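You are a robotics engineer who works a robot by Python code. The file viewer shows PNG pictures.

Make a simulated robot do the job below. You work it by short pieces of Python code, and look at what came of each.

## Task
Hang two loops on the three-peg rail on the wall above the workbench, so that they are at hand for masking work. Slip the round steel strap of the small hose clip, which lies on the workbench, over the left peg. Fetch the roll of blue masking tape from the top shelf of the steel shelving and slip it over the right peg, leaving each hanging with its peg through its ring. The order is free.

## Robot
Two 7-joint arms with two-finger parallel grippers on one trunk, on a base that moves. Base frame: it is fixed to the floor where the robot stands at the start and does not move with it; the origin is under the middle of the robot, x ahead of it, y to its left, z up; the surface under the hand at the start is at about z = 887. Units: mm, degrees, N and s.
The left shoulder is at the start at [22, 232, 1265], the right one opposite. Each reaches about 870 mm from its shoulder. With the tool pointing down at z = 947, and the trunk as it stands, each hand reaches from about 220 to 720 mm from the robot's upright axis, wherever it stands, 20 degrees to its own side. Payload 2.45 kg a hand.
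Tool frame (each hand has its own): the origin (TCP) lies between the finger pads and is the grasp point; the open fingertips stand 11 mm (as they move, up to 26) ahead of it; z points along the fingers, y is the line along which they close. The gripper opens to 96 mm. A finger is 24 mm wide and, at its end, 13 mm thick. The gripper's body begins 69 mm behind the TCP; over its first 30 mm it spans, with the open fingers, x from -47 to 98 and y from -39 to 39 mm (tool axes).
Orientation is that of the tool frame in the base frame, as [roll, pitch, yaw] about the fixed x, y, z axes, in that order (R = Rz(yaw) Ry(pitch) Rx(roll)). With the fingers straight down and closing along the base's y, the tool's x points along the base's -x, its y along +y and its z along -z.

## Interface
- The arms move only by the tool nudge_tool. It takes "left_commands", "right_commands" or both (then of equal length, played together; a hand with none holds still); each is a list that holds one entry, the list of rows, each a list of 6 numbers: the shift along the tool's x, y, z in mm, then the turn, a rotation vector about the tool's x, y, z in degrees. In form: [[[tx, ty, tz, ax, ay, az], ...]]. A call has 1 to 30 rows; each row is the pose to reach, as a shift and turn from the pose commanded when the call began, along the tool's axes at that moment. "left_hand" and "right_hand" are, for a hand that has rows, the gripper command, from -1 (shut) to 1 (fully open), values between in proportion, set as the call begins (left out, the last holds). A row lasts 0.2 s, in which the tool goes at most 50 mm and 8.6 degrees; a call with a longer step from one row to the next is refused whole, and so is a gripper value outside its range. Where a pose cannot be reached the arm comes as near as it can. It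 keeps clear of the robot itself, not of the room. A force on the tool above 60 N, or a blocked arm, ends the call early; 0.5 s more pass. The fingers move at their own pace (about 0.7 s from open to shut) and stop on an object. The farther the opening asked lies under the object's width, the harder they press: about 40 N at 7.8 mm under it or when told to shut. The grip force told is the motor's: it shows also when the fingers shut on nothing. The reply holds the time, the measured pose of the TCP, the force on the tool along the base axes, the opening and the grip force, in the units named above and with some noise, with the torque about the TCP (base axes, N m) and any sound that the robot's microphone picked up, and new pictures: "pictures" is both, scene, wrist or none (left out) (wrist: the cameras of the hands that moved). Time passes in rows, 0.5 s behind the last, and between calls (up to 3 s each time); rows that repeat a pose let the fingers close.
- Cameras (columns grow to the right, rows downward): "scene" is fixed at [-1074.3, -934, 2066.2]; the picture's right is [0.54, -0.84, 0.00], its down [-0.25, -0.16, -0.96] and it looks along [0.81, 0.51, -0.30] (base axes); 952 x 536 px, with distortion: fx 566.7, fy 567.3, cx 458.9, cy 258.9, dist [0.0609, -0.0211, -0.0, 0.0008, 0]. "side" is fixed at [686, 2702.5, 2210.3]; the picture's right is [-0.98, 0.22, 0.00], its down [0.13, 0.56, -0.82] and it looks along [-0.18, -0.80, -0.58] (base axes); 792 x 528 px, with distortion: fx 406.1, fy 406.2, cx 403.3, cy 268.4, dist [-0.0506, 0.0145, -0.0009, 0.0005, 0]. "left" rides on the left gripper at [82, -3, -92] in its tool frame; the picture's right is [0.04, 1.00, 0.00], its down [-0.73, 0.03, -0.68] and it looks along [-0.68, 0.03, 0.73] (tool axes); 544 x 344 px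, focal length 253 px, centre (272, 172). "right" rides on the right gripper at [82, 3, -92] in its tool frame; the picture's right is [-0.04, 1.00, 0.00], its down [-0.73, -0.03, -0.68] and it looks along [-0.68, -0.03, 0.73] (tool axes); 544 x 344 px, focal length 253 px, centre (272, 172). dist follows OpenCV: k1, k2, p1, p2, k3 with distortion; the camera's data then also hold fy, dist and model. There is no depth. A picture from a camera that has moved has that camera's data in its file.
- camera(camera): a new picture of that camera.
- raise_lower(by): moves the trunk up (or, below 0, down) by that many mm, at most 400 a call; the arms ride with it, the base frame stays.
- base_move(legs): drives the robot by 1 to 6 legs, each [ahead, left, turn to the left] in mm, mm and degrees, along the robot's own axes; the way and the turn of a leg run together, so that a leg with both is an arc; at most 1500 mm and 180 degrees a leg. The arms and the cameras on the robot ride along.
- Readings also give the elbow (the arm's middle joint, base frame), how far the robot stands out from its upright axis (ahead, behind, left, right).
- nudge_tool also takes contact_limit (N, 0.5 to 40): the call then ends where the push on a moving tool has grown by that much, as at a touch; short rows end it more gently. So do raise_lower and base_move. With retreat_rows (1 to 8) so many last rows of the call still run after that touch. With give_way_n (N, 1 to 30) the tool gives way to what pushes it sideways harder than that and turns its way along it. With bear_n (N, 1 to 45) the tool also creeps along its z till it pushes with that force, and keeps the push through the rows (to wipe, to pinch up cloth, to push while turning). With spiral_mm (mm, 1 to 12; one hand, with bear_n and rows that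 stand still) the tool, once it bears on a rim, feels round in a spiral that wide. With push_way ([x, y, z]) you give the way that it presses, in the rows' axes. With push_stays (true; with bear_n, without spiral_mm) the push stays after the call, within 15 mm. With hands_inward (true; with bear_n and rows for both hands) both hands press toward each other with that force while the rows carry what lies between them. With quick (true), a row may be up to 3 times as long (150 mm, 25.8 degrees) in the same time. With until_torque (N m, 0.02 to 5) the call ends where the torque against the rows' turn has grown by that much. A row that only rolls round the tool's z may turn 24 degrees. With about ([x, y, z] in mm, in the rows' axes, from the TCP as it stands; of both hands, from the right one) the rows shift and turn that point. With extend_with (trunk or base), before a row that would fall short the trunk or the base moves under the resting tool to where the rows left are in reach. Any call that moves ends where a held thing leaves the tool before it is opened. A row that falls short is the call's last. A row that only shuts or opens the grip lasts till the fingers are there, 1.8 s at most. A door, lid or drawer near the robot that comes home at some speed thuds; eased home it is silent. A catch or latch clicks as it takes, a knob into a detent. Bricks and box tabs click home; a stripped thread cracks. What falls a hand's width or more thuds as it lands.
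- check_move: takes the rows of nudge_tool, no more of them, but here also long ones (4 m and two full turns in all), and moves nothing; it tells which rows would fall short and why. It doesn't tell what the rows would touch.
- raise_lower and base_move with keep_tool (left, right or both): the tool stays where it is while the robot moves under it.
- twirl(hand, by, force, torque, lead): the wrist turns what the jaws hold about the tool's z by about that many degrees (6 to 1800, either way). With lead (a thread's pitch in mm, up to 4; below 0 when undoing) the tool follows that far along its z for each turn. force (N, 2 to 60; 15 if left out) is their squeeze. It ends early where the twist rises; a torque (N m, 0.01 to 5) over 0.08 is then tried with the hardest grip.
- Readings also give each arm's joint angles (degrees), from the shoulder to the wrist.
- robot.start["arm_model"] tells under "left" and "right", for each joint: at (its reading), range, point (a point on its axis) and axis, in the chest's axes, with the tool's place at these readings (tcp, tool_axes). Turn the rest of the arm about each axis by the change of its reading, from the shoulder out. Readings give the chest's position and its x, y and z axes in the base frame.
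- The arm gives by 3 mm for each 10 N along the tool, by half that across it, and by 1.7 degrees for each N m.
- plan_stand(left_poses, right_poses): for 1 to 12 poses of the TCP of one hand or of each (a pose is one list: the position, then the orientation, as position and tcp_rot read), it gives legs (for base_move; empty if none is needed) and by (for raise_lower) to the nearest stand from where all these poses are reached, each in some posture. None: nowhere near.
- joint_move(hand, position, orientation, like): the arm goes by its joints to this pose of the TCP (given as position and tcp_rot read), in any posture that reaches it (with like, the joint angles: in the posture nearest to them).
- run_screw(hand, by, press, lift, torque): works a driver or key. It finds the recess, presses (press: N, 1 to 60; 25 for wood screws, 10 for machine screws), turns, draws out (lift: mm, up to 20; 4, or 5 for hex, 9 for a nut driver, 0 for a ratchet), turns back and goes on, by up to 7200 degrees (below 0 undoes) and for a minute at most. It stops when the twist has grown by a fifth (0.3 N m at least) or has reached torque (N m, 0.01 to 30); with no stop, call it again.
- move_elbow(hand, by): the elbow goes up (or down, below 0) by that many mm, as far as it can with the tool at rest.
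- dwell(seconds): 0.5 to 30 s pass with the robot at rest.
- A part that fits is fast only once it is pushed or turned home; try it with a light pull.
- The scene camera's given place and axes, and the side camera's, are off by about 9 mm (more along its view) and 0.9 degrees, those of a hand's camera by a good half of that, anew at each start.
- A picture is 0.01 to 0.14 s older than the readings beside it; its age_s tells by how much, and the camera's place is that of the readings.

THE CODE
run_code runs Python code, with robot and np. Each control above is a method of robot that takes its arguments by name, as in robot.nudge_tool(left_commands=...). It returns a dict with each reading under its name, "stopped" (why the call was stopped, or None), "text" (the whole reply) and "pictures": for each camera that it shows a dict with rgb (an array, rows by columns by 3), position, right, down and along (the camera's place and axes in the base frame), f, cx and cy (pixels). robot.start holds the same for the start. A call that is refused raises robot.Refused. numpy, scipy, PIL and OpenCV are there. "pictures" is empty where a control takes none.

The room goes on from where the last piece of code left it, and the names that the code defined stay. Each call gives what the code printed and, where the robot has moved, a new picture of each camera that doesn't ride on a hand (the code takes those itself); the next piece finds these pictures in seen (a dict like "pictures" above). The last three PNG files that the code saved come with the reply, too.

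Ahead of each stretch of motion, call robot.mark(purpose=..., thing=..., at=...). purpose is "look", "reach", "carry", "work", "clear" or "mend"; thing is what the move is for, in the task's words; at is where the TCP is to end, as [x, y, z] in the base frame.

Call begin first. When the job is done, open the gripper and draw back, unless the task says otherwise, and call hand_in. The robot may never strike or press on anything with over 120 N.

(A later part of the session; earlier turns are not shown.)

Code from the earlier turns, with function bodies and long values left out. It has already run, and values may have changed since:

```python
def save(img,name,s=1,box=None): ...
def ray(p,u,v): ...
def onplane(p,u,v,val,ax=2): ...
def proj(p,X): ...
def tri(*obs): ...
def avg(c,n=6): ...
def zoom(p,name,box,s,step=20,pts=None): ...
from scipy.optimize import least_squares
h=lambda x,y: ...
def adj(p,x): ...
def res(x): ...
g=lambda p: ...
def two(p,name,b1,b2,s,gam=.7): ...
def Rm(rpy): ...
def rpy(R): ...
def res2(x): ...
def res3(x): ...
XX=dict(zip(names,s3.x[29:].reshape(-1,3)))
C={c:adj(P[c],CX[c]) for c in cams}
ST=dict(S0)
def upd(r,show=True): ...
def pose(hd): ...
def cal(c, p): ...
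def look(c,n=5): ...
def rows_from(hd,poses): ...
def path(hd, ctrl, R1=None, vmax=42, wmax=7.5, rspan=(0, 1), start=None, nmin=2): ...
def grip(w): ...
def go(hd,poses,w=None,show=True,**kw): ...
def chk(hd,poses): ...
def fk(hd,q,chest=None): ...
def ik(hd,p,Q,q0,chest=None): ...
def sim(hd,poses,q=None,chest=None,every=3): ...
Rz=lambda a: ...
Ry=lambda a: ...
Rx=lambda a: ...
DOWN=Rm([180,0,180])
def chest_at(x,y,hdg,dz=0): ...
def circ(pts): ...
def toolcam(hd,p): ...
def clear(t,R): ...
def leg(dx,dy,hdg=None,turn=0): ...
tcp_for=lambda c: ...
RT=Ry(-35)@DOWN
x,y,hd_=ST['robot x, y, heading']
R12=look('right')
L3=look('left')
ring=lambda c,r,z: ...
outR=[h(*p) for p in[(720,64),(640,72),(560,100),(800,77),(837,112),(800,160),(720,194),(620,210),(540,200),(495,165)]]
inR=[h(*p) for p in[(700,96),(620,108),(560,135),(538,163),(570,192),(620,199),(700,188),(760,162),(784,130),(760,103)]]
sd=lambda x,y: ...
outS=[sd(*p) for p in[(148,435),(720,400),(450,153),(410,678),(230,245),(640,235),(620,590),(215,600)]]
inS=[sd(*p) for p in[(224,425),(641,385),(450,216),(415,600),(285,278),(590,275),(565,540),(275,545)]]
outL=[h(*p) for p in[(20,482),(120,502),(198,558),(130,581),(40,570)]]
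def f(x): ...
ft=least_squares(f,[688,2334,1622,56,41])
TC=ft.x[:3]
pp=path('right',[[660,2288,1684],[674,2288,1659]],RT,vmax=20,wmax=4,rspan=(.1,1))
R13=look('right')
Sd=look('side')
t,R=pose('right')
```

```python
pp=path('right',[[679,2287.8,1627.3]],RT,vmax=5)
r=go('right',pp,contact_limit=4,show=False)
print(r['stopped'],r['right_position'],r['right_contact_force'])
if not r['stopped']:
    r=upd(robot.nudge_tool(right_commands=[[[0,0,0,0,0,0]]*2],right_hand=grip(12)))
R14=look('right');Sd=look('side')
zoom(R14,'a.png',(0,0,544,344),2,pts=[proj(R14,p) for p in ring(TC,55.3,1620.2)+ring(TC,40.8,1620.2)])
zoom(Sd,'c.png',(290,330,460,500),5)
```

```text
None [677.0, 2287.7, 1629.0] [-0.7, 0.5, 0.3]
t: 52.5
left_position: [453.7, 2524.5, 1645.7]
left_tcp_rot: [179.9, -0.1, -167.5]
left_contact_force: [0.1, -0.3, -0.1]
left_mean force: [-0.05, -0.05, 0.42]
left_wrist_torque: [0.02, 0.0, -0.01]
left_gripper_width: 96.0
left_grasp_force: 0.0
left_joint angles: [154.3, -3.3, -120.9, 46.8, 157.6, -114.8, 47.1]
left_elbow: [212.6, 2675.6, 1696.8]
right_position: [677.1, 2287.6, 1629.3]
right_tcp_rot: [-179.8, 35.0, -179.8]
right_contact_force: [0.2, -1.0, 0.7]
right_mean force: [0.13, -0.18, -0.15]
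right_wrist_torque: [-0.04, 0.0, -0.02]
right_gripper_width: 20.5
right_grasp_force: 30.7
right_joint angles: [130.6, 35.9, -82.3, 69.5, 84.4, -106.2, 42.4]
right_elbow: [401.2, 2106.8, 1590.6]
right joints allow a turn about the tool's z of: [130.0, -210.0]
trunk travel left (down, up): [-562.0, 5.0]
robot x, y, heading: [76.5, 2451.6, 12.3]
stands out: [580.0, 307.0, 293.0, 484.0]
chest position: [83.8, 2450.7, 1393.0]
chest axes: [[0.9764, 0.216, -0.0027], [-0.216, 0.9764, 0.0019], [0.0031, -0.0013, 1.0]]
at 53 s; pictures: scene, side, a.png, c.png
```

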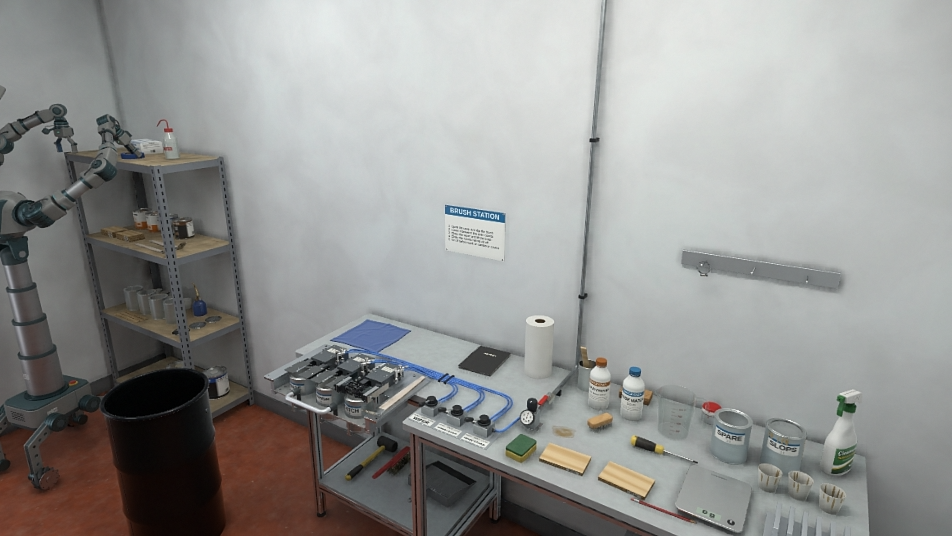

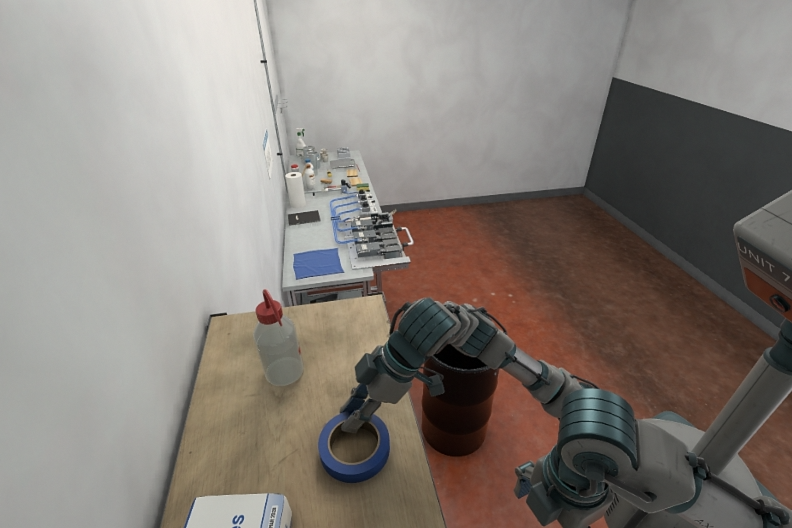

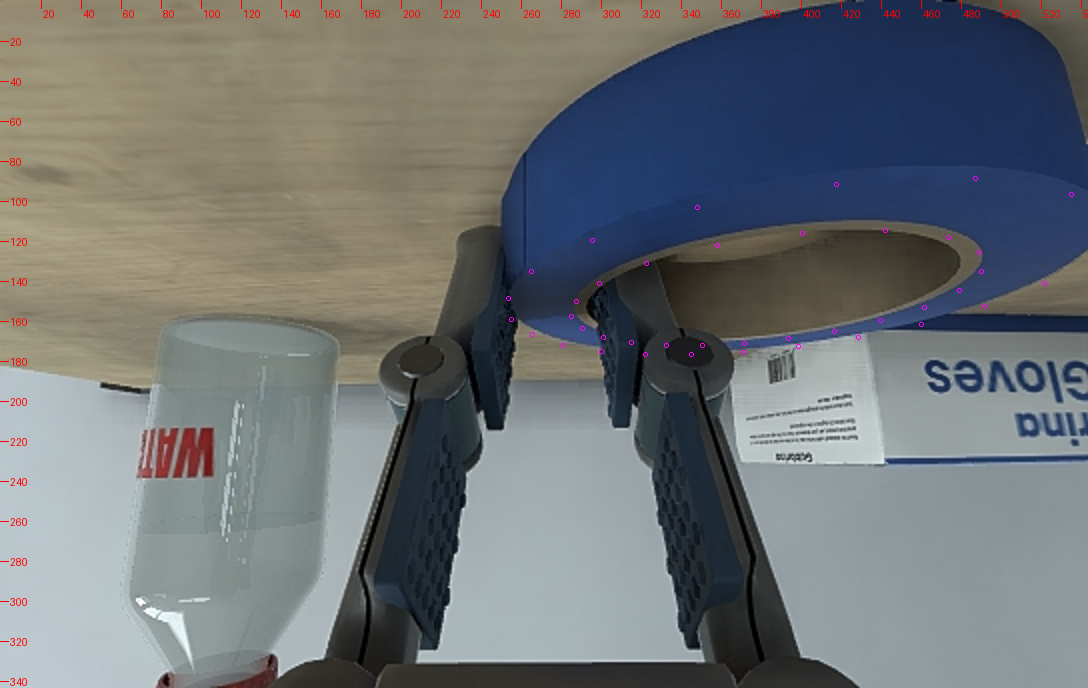

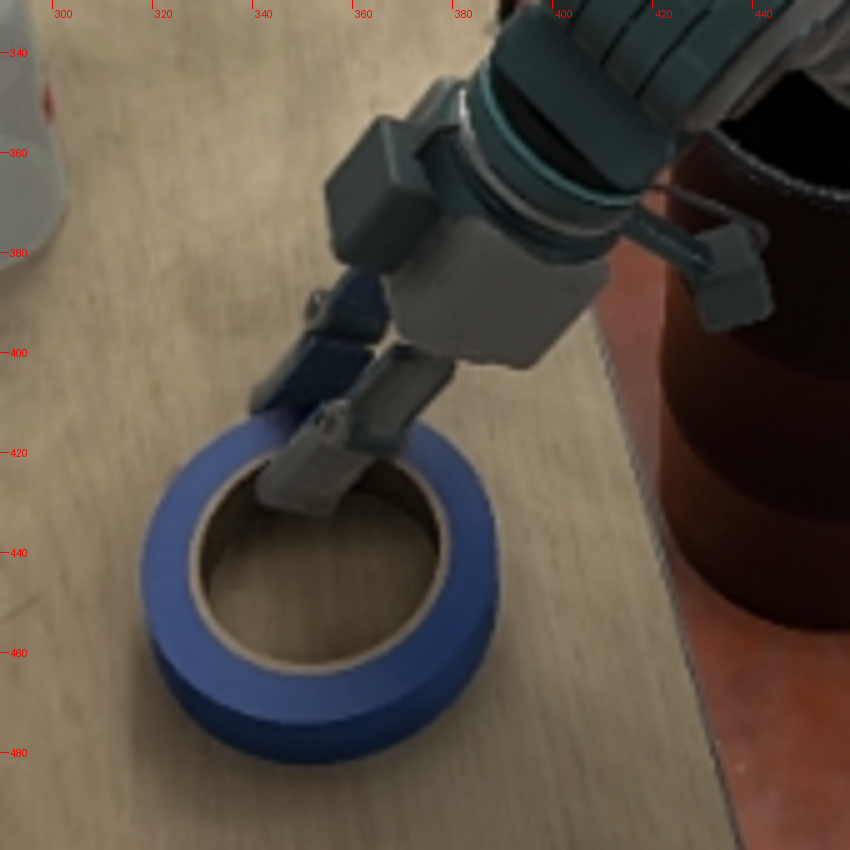

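```python
t,R=pose('right');ct=R.T@(np.array([687,2333,1607.8])-t);at_=R.T@np.array([0,0,-1.]);print(ct,at_)
RH2=Ry(-125)@DOWN
robot.mark(purpose='carry',thing='roll of blue masking tape',at=[round(float(v)) for v in np.array([918,-938,1411])-RH2@ct])
pp=path('right',[[677,2288,1660],[662,2288,1678]],Ry(-38)@DOWN,vmax=14,rspan=(.4,1))
go('right',pp)
R15=look('right');Sd=look('side');Sc=look('scene')
def tape_pts(rad,off):
    t,R=pose('right');e1=np.array([0,1,0.]);e2=np.cross(at_,e1)
    return [t+R@(ct+off*at_+rad*(np.cos(a)*e1+np.sin(a)*e2)) for a in np.arange(0,6.28,.3)]
zoom(R15,'a.png',(0,0,544,344),2,pts=[proj(R15,p) for p in tape_pts(55.3,-12)+tape_pts(40.8,-12)])
zoom(Sc,'c.png',(70,95,210,185),7)
```

```text
[ 4.1 45.4 23.2] [0.6 0.  0.8]
t: 54.0
left_position: [453.7, 2524.5, 1645.7]
left_tcp_rot: [179.9, -0.1, -167.5]
left_contact_force: [-0.6, -0.1, 1.0]
left_wrist_torque: [0.04, 0.04, 0.0]
left_gripper_width: 96.0
left_grasp_force: 0.1
left_joint angles: [154.3, -3.3, -120.9, 46.7, 157.6, -114.8, 47.0]
left_elbow: [215.0, 2674.8, 1694.1]
right_position: [662.7, 2289.0, 1675.8]
right_tcp_rot: [-180.0, 37.9, -179.7]
right_contact_force: [0.0, -0.3, -1.0]
right_wrist_torque: [-0.04, 0.01, 0.0]
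right_gripper_width: 20.0
right_grasp_force: 30.8
right_joint angles: [134.5, 32.7, -80.7, 64.1, 83.0, -108.2, 39.5]
right_elbow: [389.8, 2121.8, 1611.0]
right joints allow a turn about the tool's z of: [130.0, -210.0]
trunk travel left (down, up): [-562.0, 5.0]
robot x, y, heading: [76.5, 2451.7, 12.3]
stands out: [566.0, 307.0, 293.0, 468.0]
chest position: [83.7, 2450.7, 1393.0]
chest axes: [[0.9764, 0.216, -0.0027], [-0.216, 0.9764, 0.0019], [0.003, -0.0013, 1.0]]
at 54 s; pictures: scene, side, a.png, c.png
```

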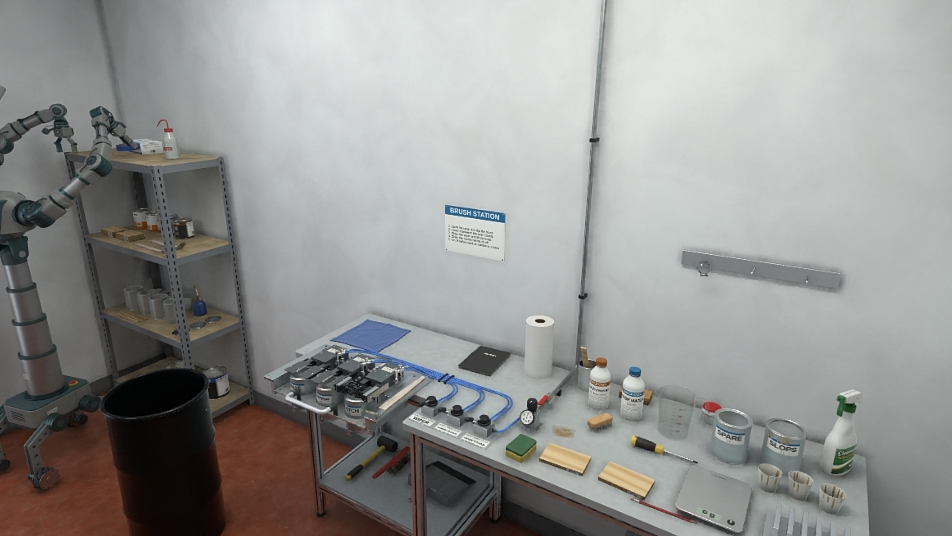

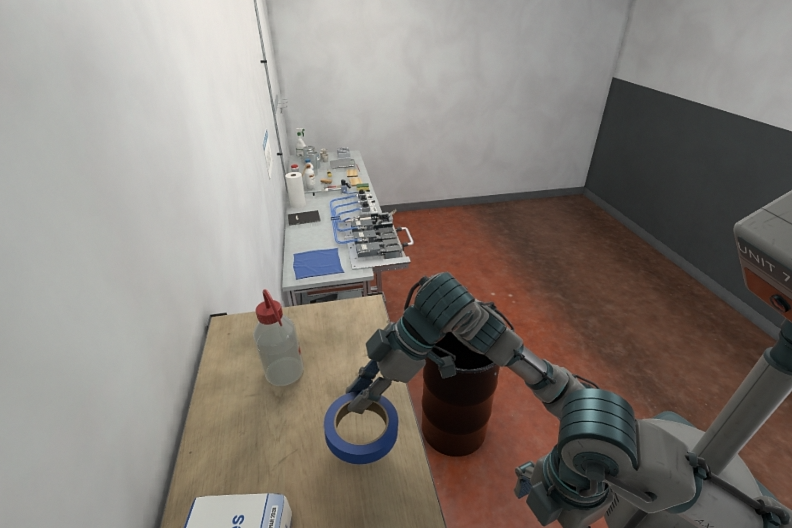

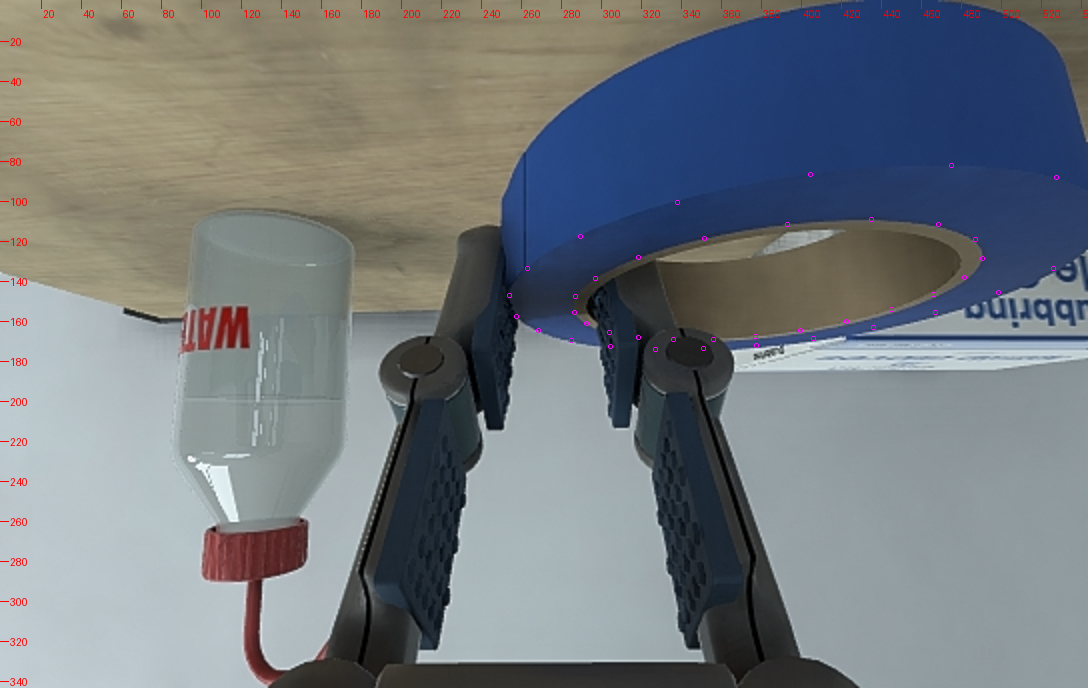

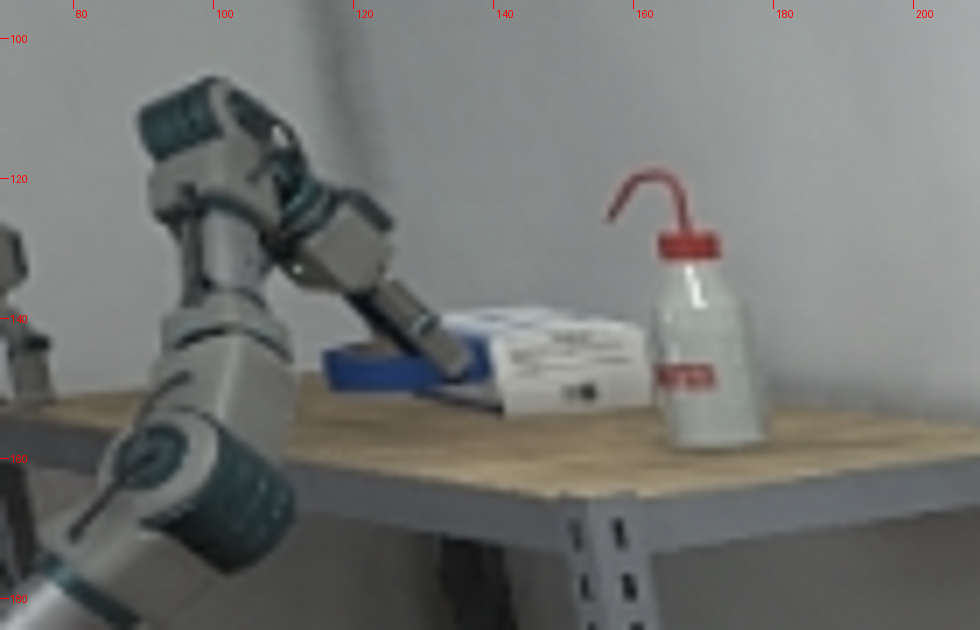

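```python
print('spray',tri((C['scene'],850,392),(C['side'],299,128)))
x,y,hd_=ST['robot x, y, heading']
r=upd(robot.base_move(legs=[leg(-610-x,1750-y),leg(0,-1150)]),False)
print(r['stopped'],r['robot x, y, heading'],r['right_gripper_width'])
if not r['stopped']:
    x,y,hd_=ST['robot x, y, heading']
    r=upd(robot.base_move(legs=[leg(55-x,-680-y)]))
R16=look('right');Sc=look('scene')
zoom(R16,'a.png',(0,0,544,344),2,pts=[proj(R16,p) for p in tape_pts(55.3,-12)+tape_pts(40.8,-12)+[[955,-938.5,1447],[868,-938.5,1457]]])
```

```text
spray (array([  810.6, -1091. ,  1153.3]), [1.1, 1.1])
None [-592.4, 595.9, 12.7] 20.0
t: 83.6
left_position: [362.4, -571.0, 1646.0]
left_tcp_rot: [-179.8, 0.5, -166.8]
left_contact_force: [0.0, -0.1, -0.8]
left_wrist_torque: [0.01, 0.01, -0.02]
left_gripper_width: 96.0
left_grasp_force: 0.0
left_joint angles: [154.1, -6.9, -122.1, 43.6, 159.1, -114.9, 47.1]
left_elbow: [124.5, -440.4, 1691.4]
right_position: [572.7, -802.4, 1677.4]
right_tcp_rot: [179.7, 37.8, -179.2]
right_contact_force: [-0.3, 0.6, -1.1]
right_wrist_torque: [-0.06, 0.02, -0.01]
right_gripper_width: 20.0
right_grasp_force: 40.2
right_joint angles: [134.1, 35.1, -80.5, 64.7, 83.1, -108.0, 38.3]
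right_elbow: [304.0, -988.5, 1608.3]
trunk travel left (down, up): [-561.0, 5.0]
robot x, y, heading: [-13.2, -645.2, 13.1]
stands out: [563.0, 314.0, 306.0, 463.0]
chest position: [-12.8, -631.5, 1395.7]
chest axes: [[0.9738, 0.2275, -0.0017], [-0.2275, 0.9737, -0.0088], [-0.0004, 0.0089, 1.0]]
stops so far: 1
stopped in leg 1: the robot was blocked (base on something outside, ahead, 0.09 m up); the commanded pose is now the measured one
at 84 s; pictures: scene, side, a.png
```

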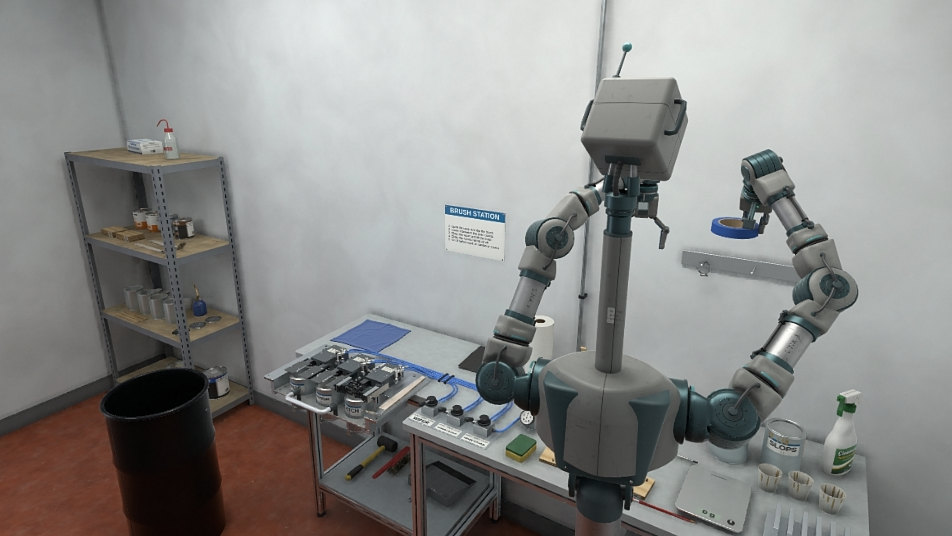

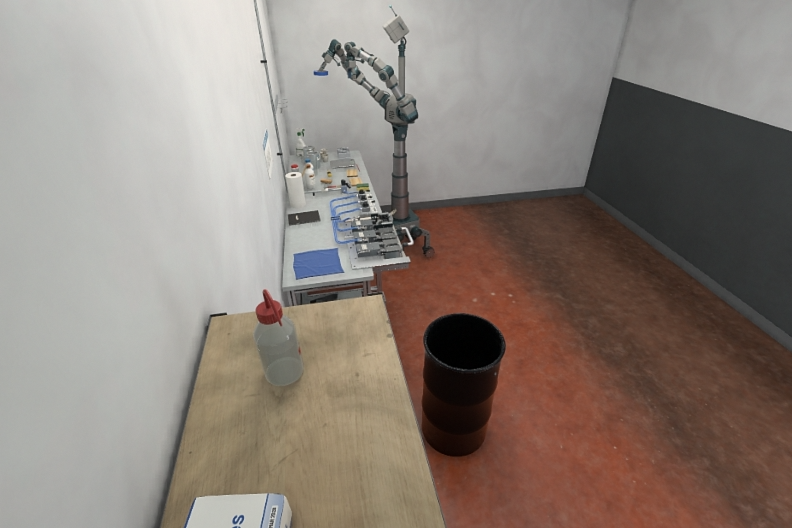

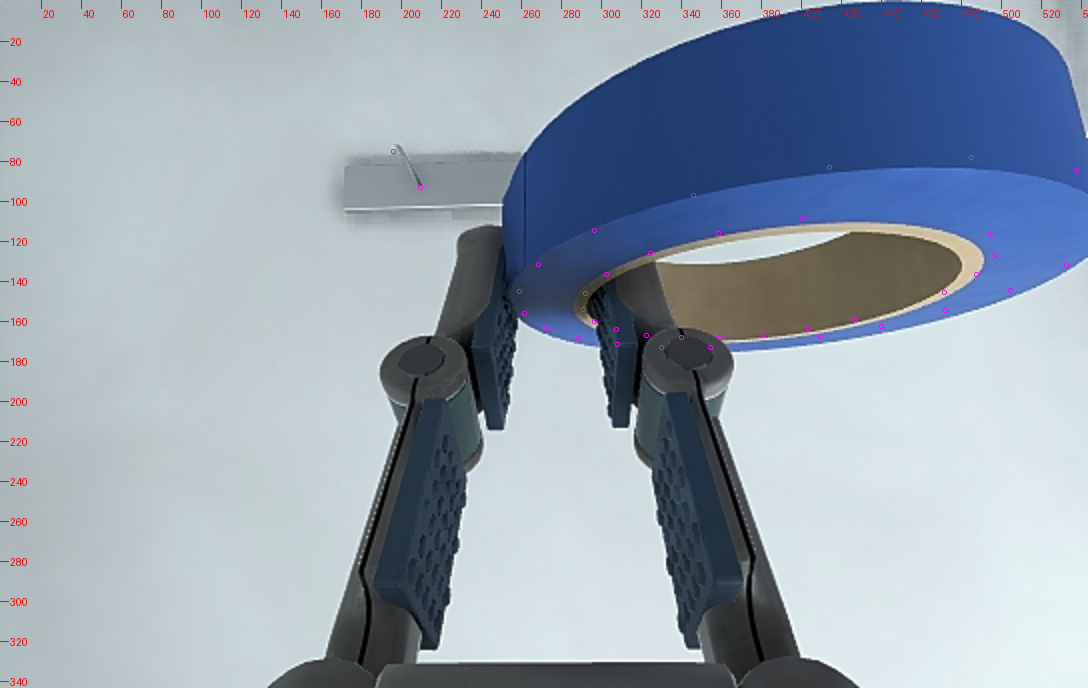

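```python
Sd2=look('side')
zoom(g(Sd),'a.png',(340,170,460,280),8,10)
zoom(g(Sd2),'b.png',(340,170,460,280),8,10,pts=[proj(Sd2,[250,-820,90]),proj(Sd2,[300,-850,0])])
L4=look('left');zoom(L4,'c.png',(0,0,544,344),2)
for pitch in(125,115,105):
  for yaw in(0,-10):
    Q=Rz(yaw)@Ry(-pitch)@DOWN
    a=np.array([830,-938,1450])-Q@ct;b=np.array([915,-938,1440])-Q@ct;c=np.array([915,-938,1411])-Q@ct
    sh=fk('right',ST['right_joint angles'])[2][1]
    print(pitch,yaw,c,np.linalg.norm(c-207*Q[:,2]-sh).round(),robot.check_move(right_commands=[rows_from('right',[(a,Q),(b,Q),(c,Q)])])['text'])
```

```text
125 0 [ 893.6 -983.4 1401. ] 692.0 right hand would fall short: row 2, 3 (row 2: joint 7 at its end (1 is at the shoulder); short by 23.0 mm and 0.0 degrees; no clear posture reaches the last pose from here; it does with the base 100.0 mm ahead and 0.0 to the left; with extend_with the robot looks for a place from which the rows are in reach)
125 -10 [ 886.1 -979.  1401. ] 681.0 right hand would fall short: row 2, 3 (row 2: the arm is stretched; short by 4.0 mm and 0.0 degrees; the last pose is in reach with the trunk moved by -100.0 mm; with extend_with the robot looks for a place from which the rows are in reach)
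115 0 [ 892.2 -983.4 1404.9] 668.0 every row is in reach
115 -10 [ 884.7 -978.8 1404.9] 657.0 every row is in reach
105 0 [ 891.5 -983.4 1408.9] 652.0 every row is in reach
105 -10 [ 884.  -978.7 1408.9] 640.0 every row is in reach
at 84 s; pictures: scene, side, a.png, b.png, c.png
```

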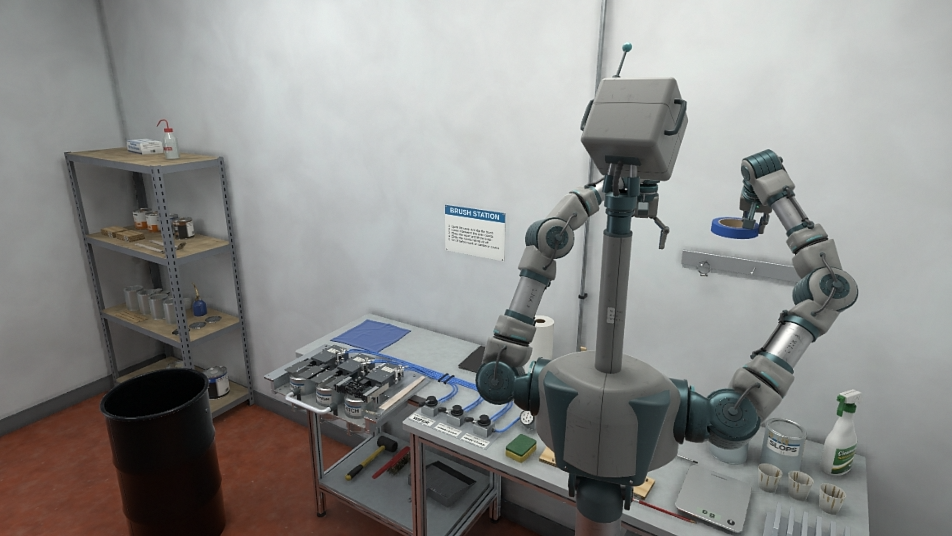

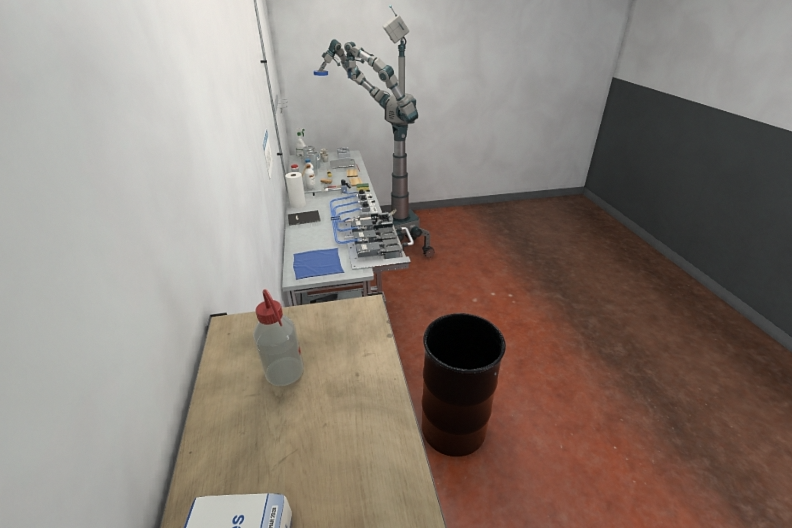

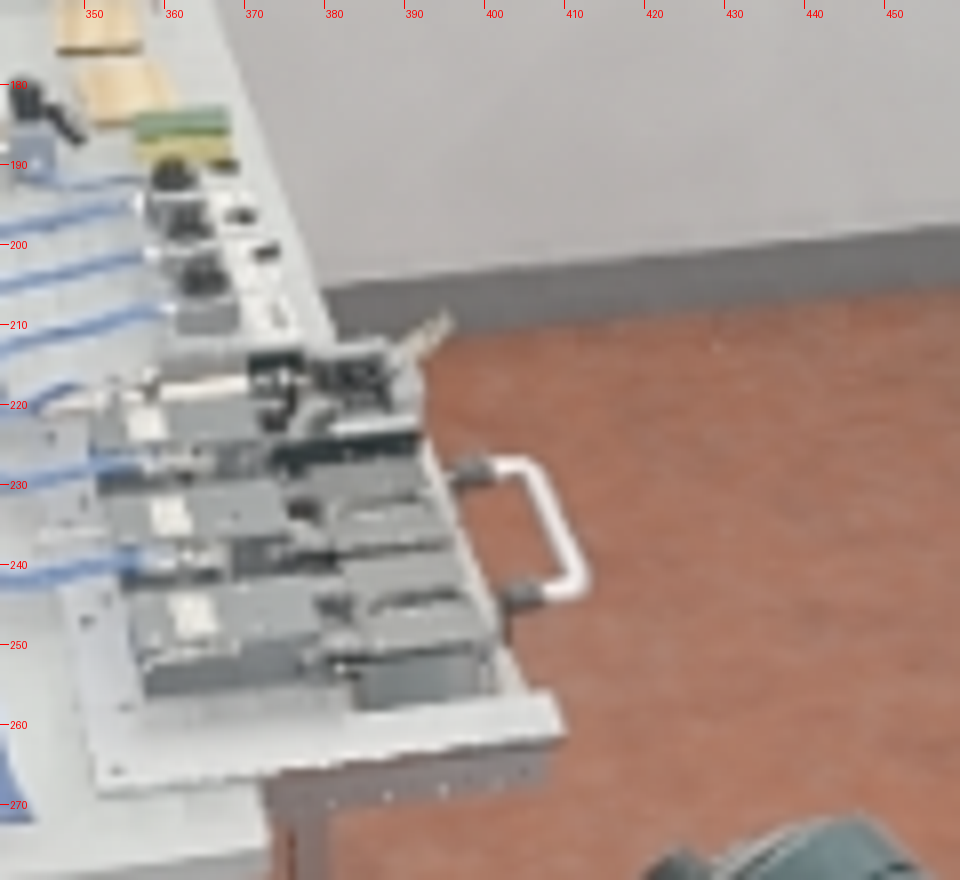

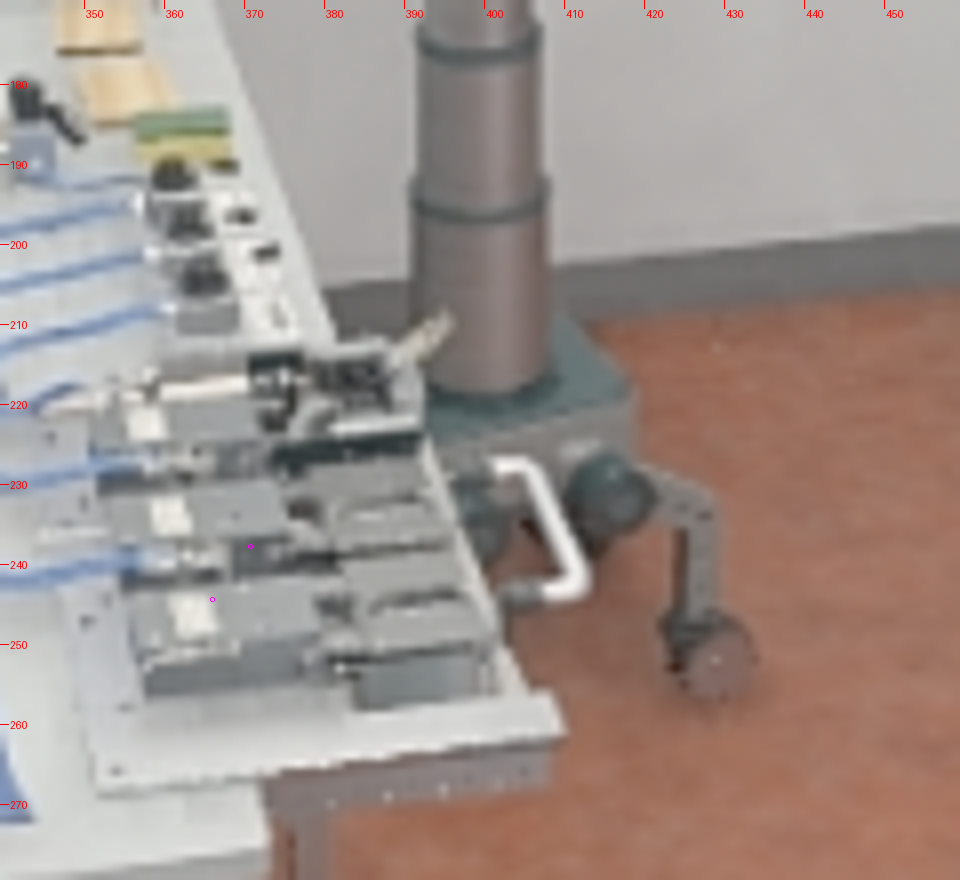

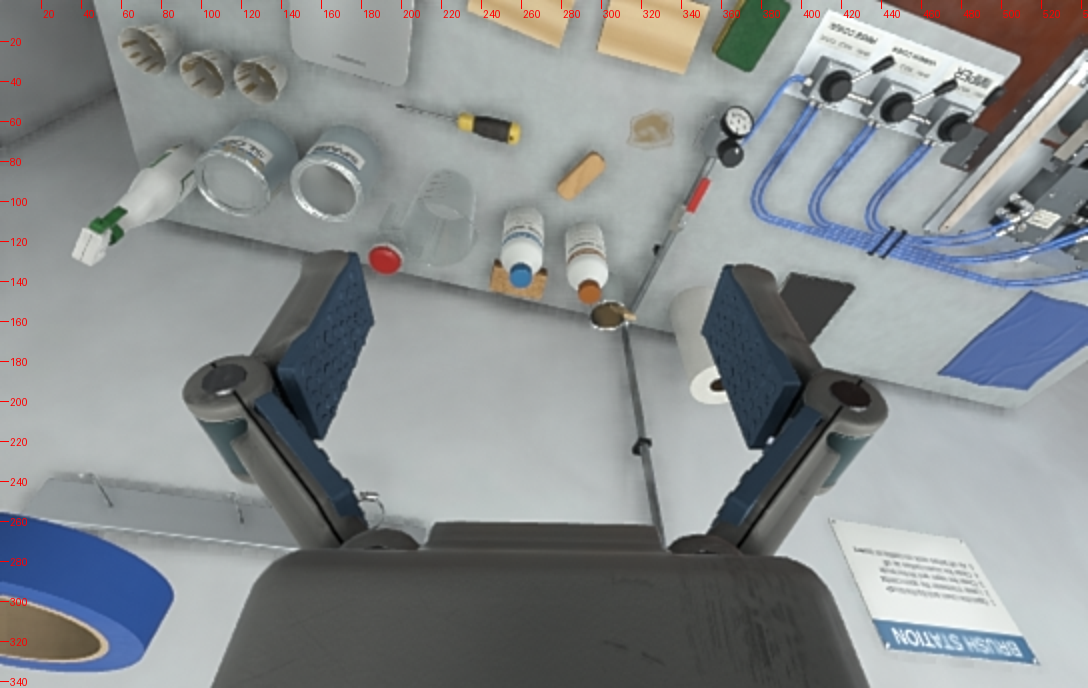

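```python
r=upd(robot.dwell(seconds=0.5))
t,R=pose('right')
sh=fk('right',ST['right_joint angles'])[2][1];print(sh,fk('right',ST['right_joint angles'])[0]-t)
PR=np.array([911,-937.5,1447+1.8])
for roll in(0,45,70,90):
  for mis in(6,10,14):
    Q=Rx(roll)@Ry(-125+mis)@DOWN
    ax=Q@at_;up=np.array([0,0,1.])-ax*ax[2];up/=np.linalg.norm(up)
    c=PR-38*up-Q@ct
    pre=c+[-85,0,28]
    pp=path('right',[[640,-860,1560],pre-[90,0,0],pre],Q,rspan=(0,.85),vmax=40,wmax=7)
    full=pp+[(c+[0,0,28],Q),(c,Q)]
    q=np.array(ST['right_joint angles']);mx=0
    for p,QQ in full:
        q1,e=ik('right',p,QQ,q);mx=max(mx,abs(q1-q).max());q=q1
    print(roll,mis,c,np.linalg.norm(c-207*Q[:,2]-sh).round(),len(pp),q,round(e,1),round(mx),robot.check_move(right_commands=[rows_from('right',full)])['text'][:130])
```

```text
t: 84.1
left_position: [360.1, -552.6, 1645.9]
left_tcp_rot: [-179.3, 0.5, -166.7]
left_contact_force: [-0.2, -0.4, -0.5]
left_mean force: [-0.23, 0.19, -0.54]
left_wrist_torque: [-0.03, -0.03, 0.01]
left_gripper_width: 96.0
left_grasp_force: 0.1
left_joint angles: [154.4, -5.8, -122.2, 44.8, 159.0, -114.5, 47.0]
left_elbow: [123.8, -433.0, 1691.9]
right_position: [571.0, -787.2, 1679.6]
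right_tcp_rot: [-179.6, 37.9, -178.6]
right_contact_force: [-0.6, 1.0, -0.7]
right_mean force: [-0.02, 0.1, -1.27]
right_wrist_torque: [-0.11, 0.03, -0.03]
right_gripper_width: 20.0
right_grasp_force: 39.8
right_joint angles: [134.3, 34.5, -80.5, 64.7, 83.1, -108.2, 38.7]
right_elbow: [305.5, -979.2, 1609.4]
trunk travel left (down, up): [-561.0, 5.0]
robot x, y, heading: [-11.4, -642.4, 13.6]
stands out: [563.0, 315.0, 313.0, 452.0]
chest position: [-12.3, -621.4, 1394.9]
chest axes: [[0.9735, 0.2288, -0.0022], [-0.2288, 0.9734, -0.0139], [-0.0011, 0.014, 0.9999]]
stops so far: 1
[  56.2 -839.9 1399.9] [-5.5  4.9  4.1]
0 6 [ 884.7 -983.  1403.3] 670.0 16 [ 77.8  37.8 -78.2  27.9 -89.9 -34.  172. ] 14.6 38 right hand would fall short: row 17, 18 (row 17: joint 7 at its end (1 is at the shoulder); short by 5.0 mm and 0.0 degrees; anoth
0 10 [ 881.6 -983.  1405.3] 659.0 16 [ 78.6  39.4 -78.3  29.9 -89.9 -29.9 172. ] 5.9 40 every row is in reach
0 14 [ 878.7 -983.  1407.4] 649.0 15 [ 83.5  42.  -91.7  33.8 -77.2 -28.6 169.9] 0.0 38 every row is in reach
45 6 [ 886.  -964.4 1373.3] 658.0 18 [ 70.9  25.8 -39.5  25.7 -81.8 -32.1 172. ] 1.6 43 every row is in reach
45 10 [ 883.7 -965.9 1374.6] 649.0 18 [ 77.4  34.4 -75.8  33.7 -48.2 -36.9 172. ] 0.1 38 every row is in reach
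45 14 [ 881.5 -967.6 1376. ] 641.0 17 [ 80.5  38.7 -84.7  39.6 -39.2 -35.6 170.7] 0.0 35 every row is in reach
70 6 [ 887.5 -946.  1365.5] 654.0 20 [ 75.8  25.9 -57.   28.9 -41.9 -40.4 172. ] 0.1 42 every row is in reach
70 10 [ 886.1 -947.7 1366.1] 646.0 20 [ 77.3  31.6 -68.4  36.1 -30.5 -40.1 172. ] 0.0 38 every row is in reach
70 14 [ 884.9 -949.5 1366.7] 639.0 19 [ 78.7  35.6 -74.   40.8 -24.9 -37.8 172. ] 0.0 35 every row is in reach
90 6 [ 888.8 -929.8 1365.4] 653.0 22 [ 77.7  24.1 -52.8  30.3 -26.6 -43.4 172. ] 0.0 42 every row is in reach
90 10 [ 888.3 -931.4 1365.4] 646.0 22 [ 77.3  28.8 -58.6  36.5 -20.  -41.9 172. ] 0.0 38 every row is in reach
90 14 [ 888.  -933.  1365.4] 640.0 22 [ 77.1  32.3 -61.8  40.6 -16.  -39.1 172. ] 0.0 36 every row is in reach
at 84 s; pictures: scene, side
```

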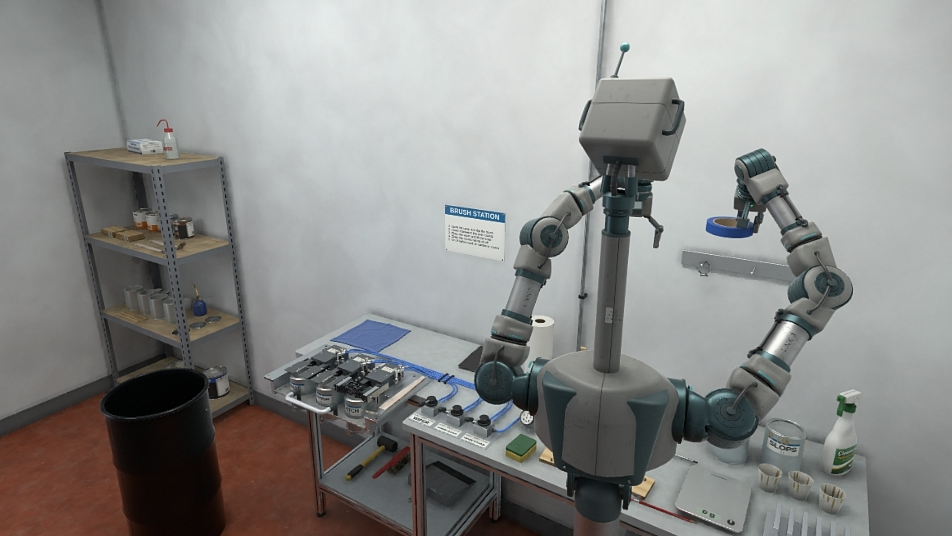

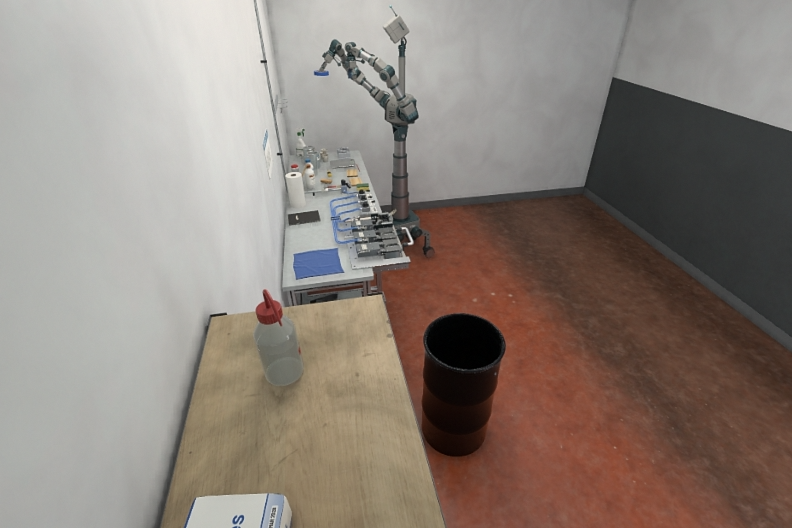

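```python
np.set_printoptions(precision=4)
r=upd(robot.dwell(seconds=0.5),False)
for k in('t','robot x, y, heading','chest position','chest axes','right_position','stands out'):print(k,r[k])
np.set_printoptions(precision=1)
```

```text
t 84.6
robot x, y, heading [-11.7, -641.3, 13.2]
chest position [-12.8, -623.0, 1394.2]
chest axes [[0.9735, 0.2286, -0.0018], [-0.2286, 0.9734, -0.0141], [-0.0015, 0.0142, 0.9999]]
right_position [571.2, -794.5, 1679.1]
stands out [562.0, 316.0, 314.0, 456.0]
at 85 s; pictures: scene, side
```

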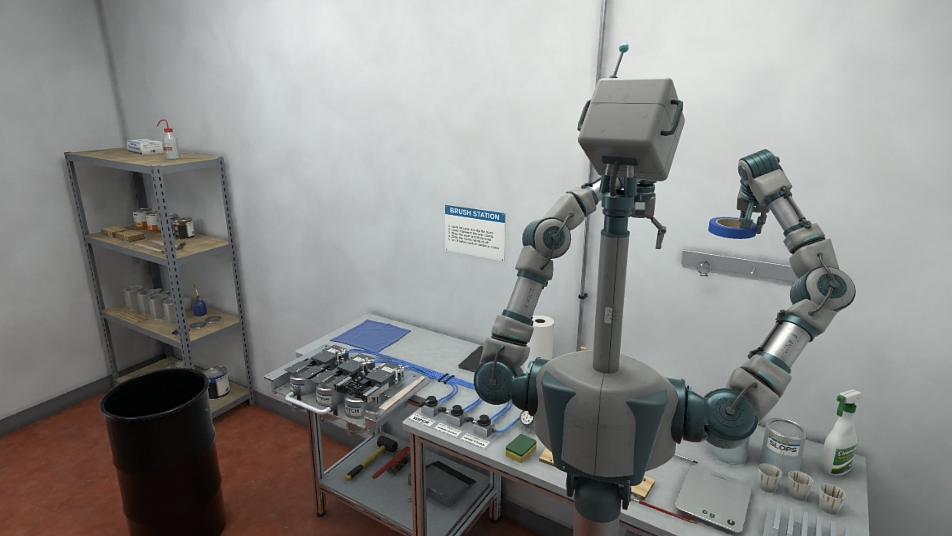

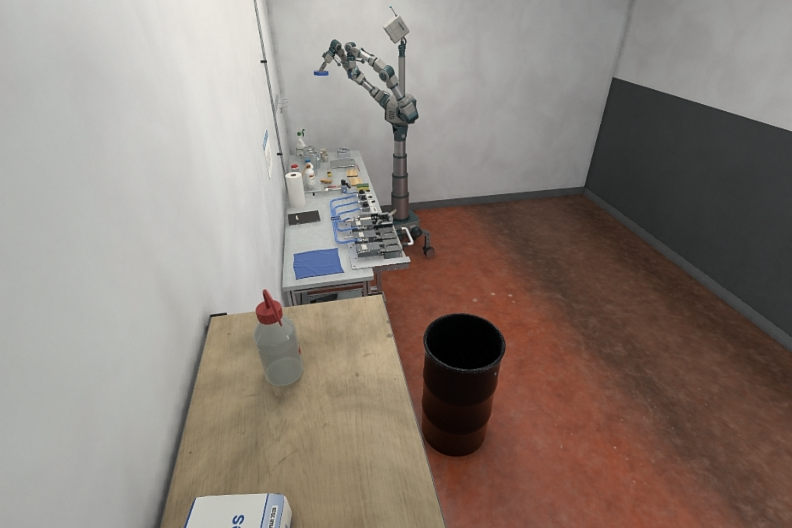

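```python
t,R=pose('right')
robot.mark(purpose='mend',thing='roll of blue masking tape',at=[round(float(v)) for v in t+[-50,60,0]])
r=upd(robot.base_move(legs=[leg(-50,60)]))
```

```text
t: 86.2
left_position: [313.9, -519.2, 1645.2]
left_tcp_rot: [179.7, 0.6, -166.7]
left_contact_force: [-0.9, -0.2, -1.0]
left_wrist_torque: [0.04, -0.04, 0.0]
left_gripper_width: 96.0
left_grasp_force: 0.0
left_joint angles: [155.6, -2.5, -122.3, 49.0, 158.7, -113.2, 46.7]
left_elbow: [68.9, -357.5, 1699.0]
right_position: [521.8, -753.9, 1675.5]
right_tcp_rot: [179.3, 37.8, -179.3]
right_contact_force: [0.6, -0.6, 0.0]
right_wrist_torque: [-0.06, 0.03, -0.01]
right_gripper_width: 20.0
right_grasp_force: 40.1
right_joint angles: [134.7, 32.6, -80.5, 64.6, 83.2, -108.6, 40.2]
right_elbow: [256.9, -913.9, 1612.9]
trunk travel left (down, up): [-561.0, 5.0]
robot x, y, heading: [-61.8, -585.0, 13.2]
stands out: [560.0, 297.0, 286.0, 482.0]
chest position: [-54.5, -598.2, 1393.7]
chest axes: [[0.9736, 0.2281, -0.0016], [-0.2281, 0.9736, 0.0107], [0.004, -0.0101, 0.9999]]
stops so far: 1
at 86 s; pictures: scene, side
```

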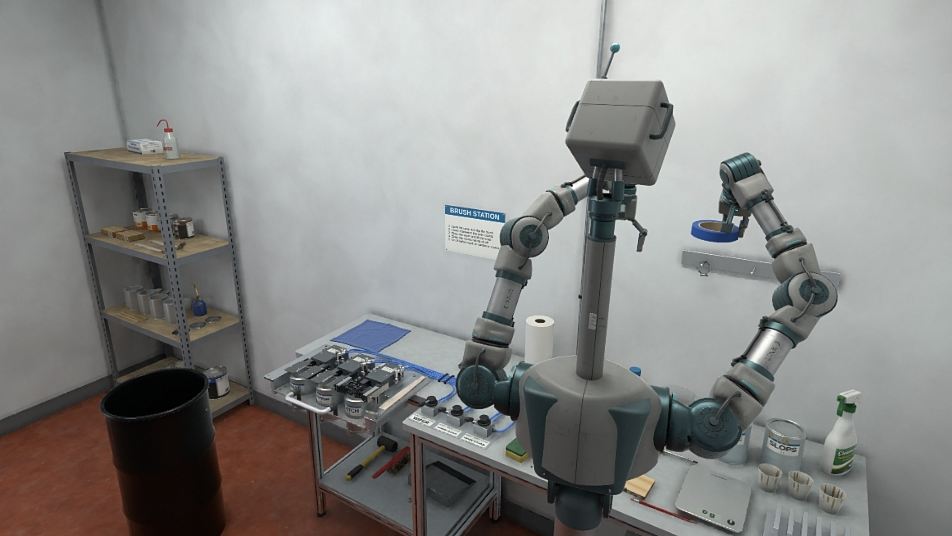

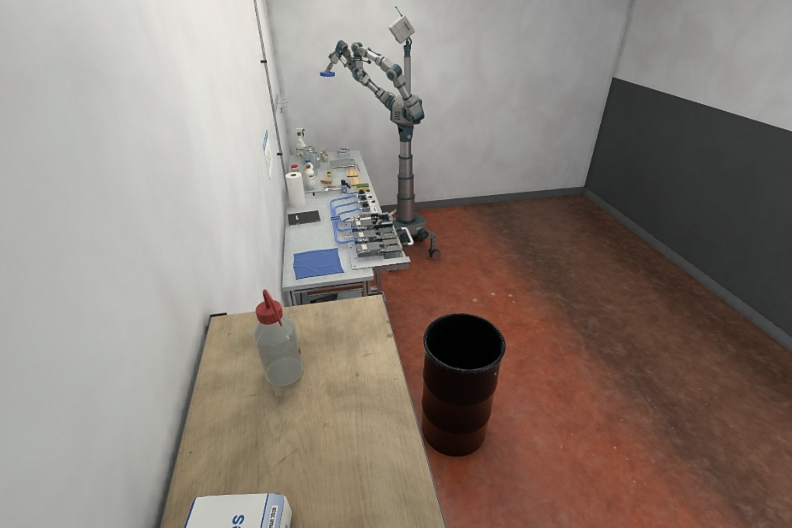

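```python
x,y,hd_=ST['robot x, y, heading']
W=np.array([x,y,0])+Rz(hd_)@[215,-215,0]
t,R=pose('right')
for turn in(42,50):
  M=Rz(turn)
  fw=lambda p:W+M@(np.array(p)-W); bw=lambda p:W+M.T@(np.array(p)-W)
  print('turn',turn,'base',fw([x,y,0]),'hand',fw(t))
  sh=fw(fk('right',ST['right_joint angles'])[2][1])
  for roll,mis in[(0,5),(30,5),(60,0),(60,5),(90,0),(90,5),(-45,5)]:
    Q=Rx(roll)@Ry(-125+mis)@DOWN
    ax=Q@at_;up=np.array([0,0,1.])-ax*ax[2];up/=np.linalg.norm(up)
    c=PR+[3,0,0]-38*up-Q@ct
    pre=c+[-85,0,30]
    pp=path('right',[[560,-800,1560],pre-[110,0,0],pre],Q,rspan=(0,.9),vmax=42,wmax=7,start=(fw(t),M@R))
    full=[(bw(p),M.T@QQ) for p,QQ in pp+[(c+[0,0,30],Q),(c,Q)]]
    q=np.array(ST['right_joint angles']);mx=0;me=0
    for p,QQ in full:
        q1,e=ik('right',p,QQ,q);mx=max(mx,abs(q1-q).max());q=q1;me=max(me,e)
    print(roll,mis,c,np.linalg.norm(c-207*Q[:,2]-sh).round(),len(pp),q,round(me,1),round(mx),fw(fk('right',q)[2][3]),robot.check_move(right_commands=[rows_from('right',full)])['text'][:130])
```

```text
turn 42 base [-102.6 -799.1    0. ] hand [ 444.1 -534.1 1675.5]
0 5 [ 888.5 -983.  1402.9] 611.0 21 [ 122.2   84.8 -147.    56.   -49.4  -53.4  153.5] 0.1 50 [  418.8 -1070.8  1394.3] every row is in reach
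30 5 [ 889.  -973.  1381.2] 610.0 22 [ 114.1   77.3 -145.5   56.7  -23.7  -64.4  169.2] 0.0 28 [  434.4 -1032.3  1405.4] every row is in reach
60 0 [ 892.7 -951.6 1366.5] 625.0 24 [ 74.   71.6 -82.4  49.5 -21.4 -68.2 172. ] 0.1 31 [ 443.7 -992.2 1357.1] every row is in reach
60 5 [ 890.3 -953.4 1367.4] 610.0 24 [ 79.8  76.4 -90.8  56.5 -17.6 -65.9 172. ] 0.1 29 [  438.4 -1018.   1370.8] every row is in reach
90 0 [ 892.7 -927.5 1365.4] 625.0 27 [ 61.2  63.5 -40.   49.2 -22.1 -68.5 170.4] 0.5 69 [ 445.  -958.8 1329.2] right hand would fall short: row 23 (row 23: joint 7 at its end (1 is at the shoulder); short by 6.0 mm and 3.0 degrees; another p
90 5 [ 892.  -929.4 1365.4] 612.0 27 [ 58.5  68.8 -43.3  55.6 -15.9 -66.3 172. ] 28.9 88 [ 441.3 -988.9 1334.9] right hand would fall short: row 23, 24, 25, 26, 27, 28, 29 (row 23: joint 7 at its end (1 is at the shoulder); short by 4.0 mm an
-45 5 [ 889.4 -975.2 1437.3] 616.0 20 [ 153.9   96.5 -147.    54.    63.1   19.9  -29.9] 0.1 29 [  397.5 -1105.4  1359.3] every row is in reach
turn 50 base [ -92.2 -840.2    0. ] hand [ 412.3 -501.7 1675.5]
0 5 [ 888.5 -983.  1402.9] 585.0 22 [ 168.7  117.7 -137.3   66.5  -82.   -26.5  125.7] 0.1 44 [  410.1 -1077.1  1247.7] every row is in reach
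30 5 [ 889.  -973.  1381.2] 585.0 23 [ 170.   115.3 -147.    70.4  -56.7  -45.5  133.6] 11.5 23 [  417.4 -1071.7  1256.6] every row is in reach
60 0 [ 892.7 -951.6 1366.5] 601.0 26 [ 70.2  83.3 -82.6  60.3 -17.1 -75.6 172. ] 0.3 45 [  465.1 -1023.6  1370.7] every row is in reach
60 5 [ 890.3 -953.4 1367.4] 586.0 25 [  91.4   87.5 -105.3   66.2  -14.5  -72.5  172. ] 0.6 41 [  458.8 -1045.6  1383.6] every row is in reach
90 0 [ 892.7 -927.5 1365.4] 602.0 28 [ 44.   74.2 -29.   59.7 -16.5 -76.2 172. ] 8.4 101 [ 467.  -994.5 1332.1] right hand would fall short: row 26, 27, 28, 29, 30 (row 26: joint 3, 7 at its end (1 is at the shoulder); short by 6.0 mm and 0.0
90 5 [ 892.  -929.4 1365.4] 589.0 28 [ 31.5  76.9 -18.2  65.1 -14.2 -72.8 172. ] 0.4 105 [  461.6 -1018.2  1331.8] right hand would fall short: row 29, 30 (row 29: joint 3, 7 at its end (1 is at the shoulder); short by 72.0 mm and 0.0 degrees; a
-45 5 [ 889.4 -975.2 1437.3] 589.0 21 [ 144.4  111.1 -117.5   65.2   35.7    7.8  -20.8] 0.0 26 [  407.  -1120.6  1302.1] every row is in reach
at 86 s; pictures: scene, side
```

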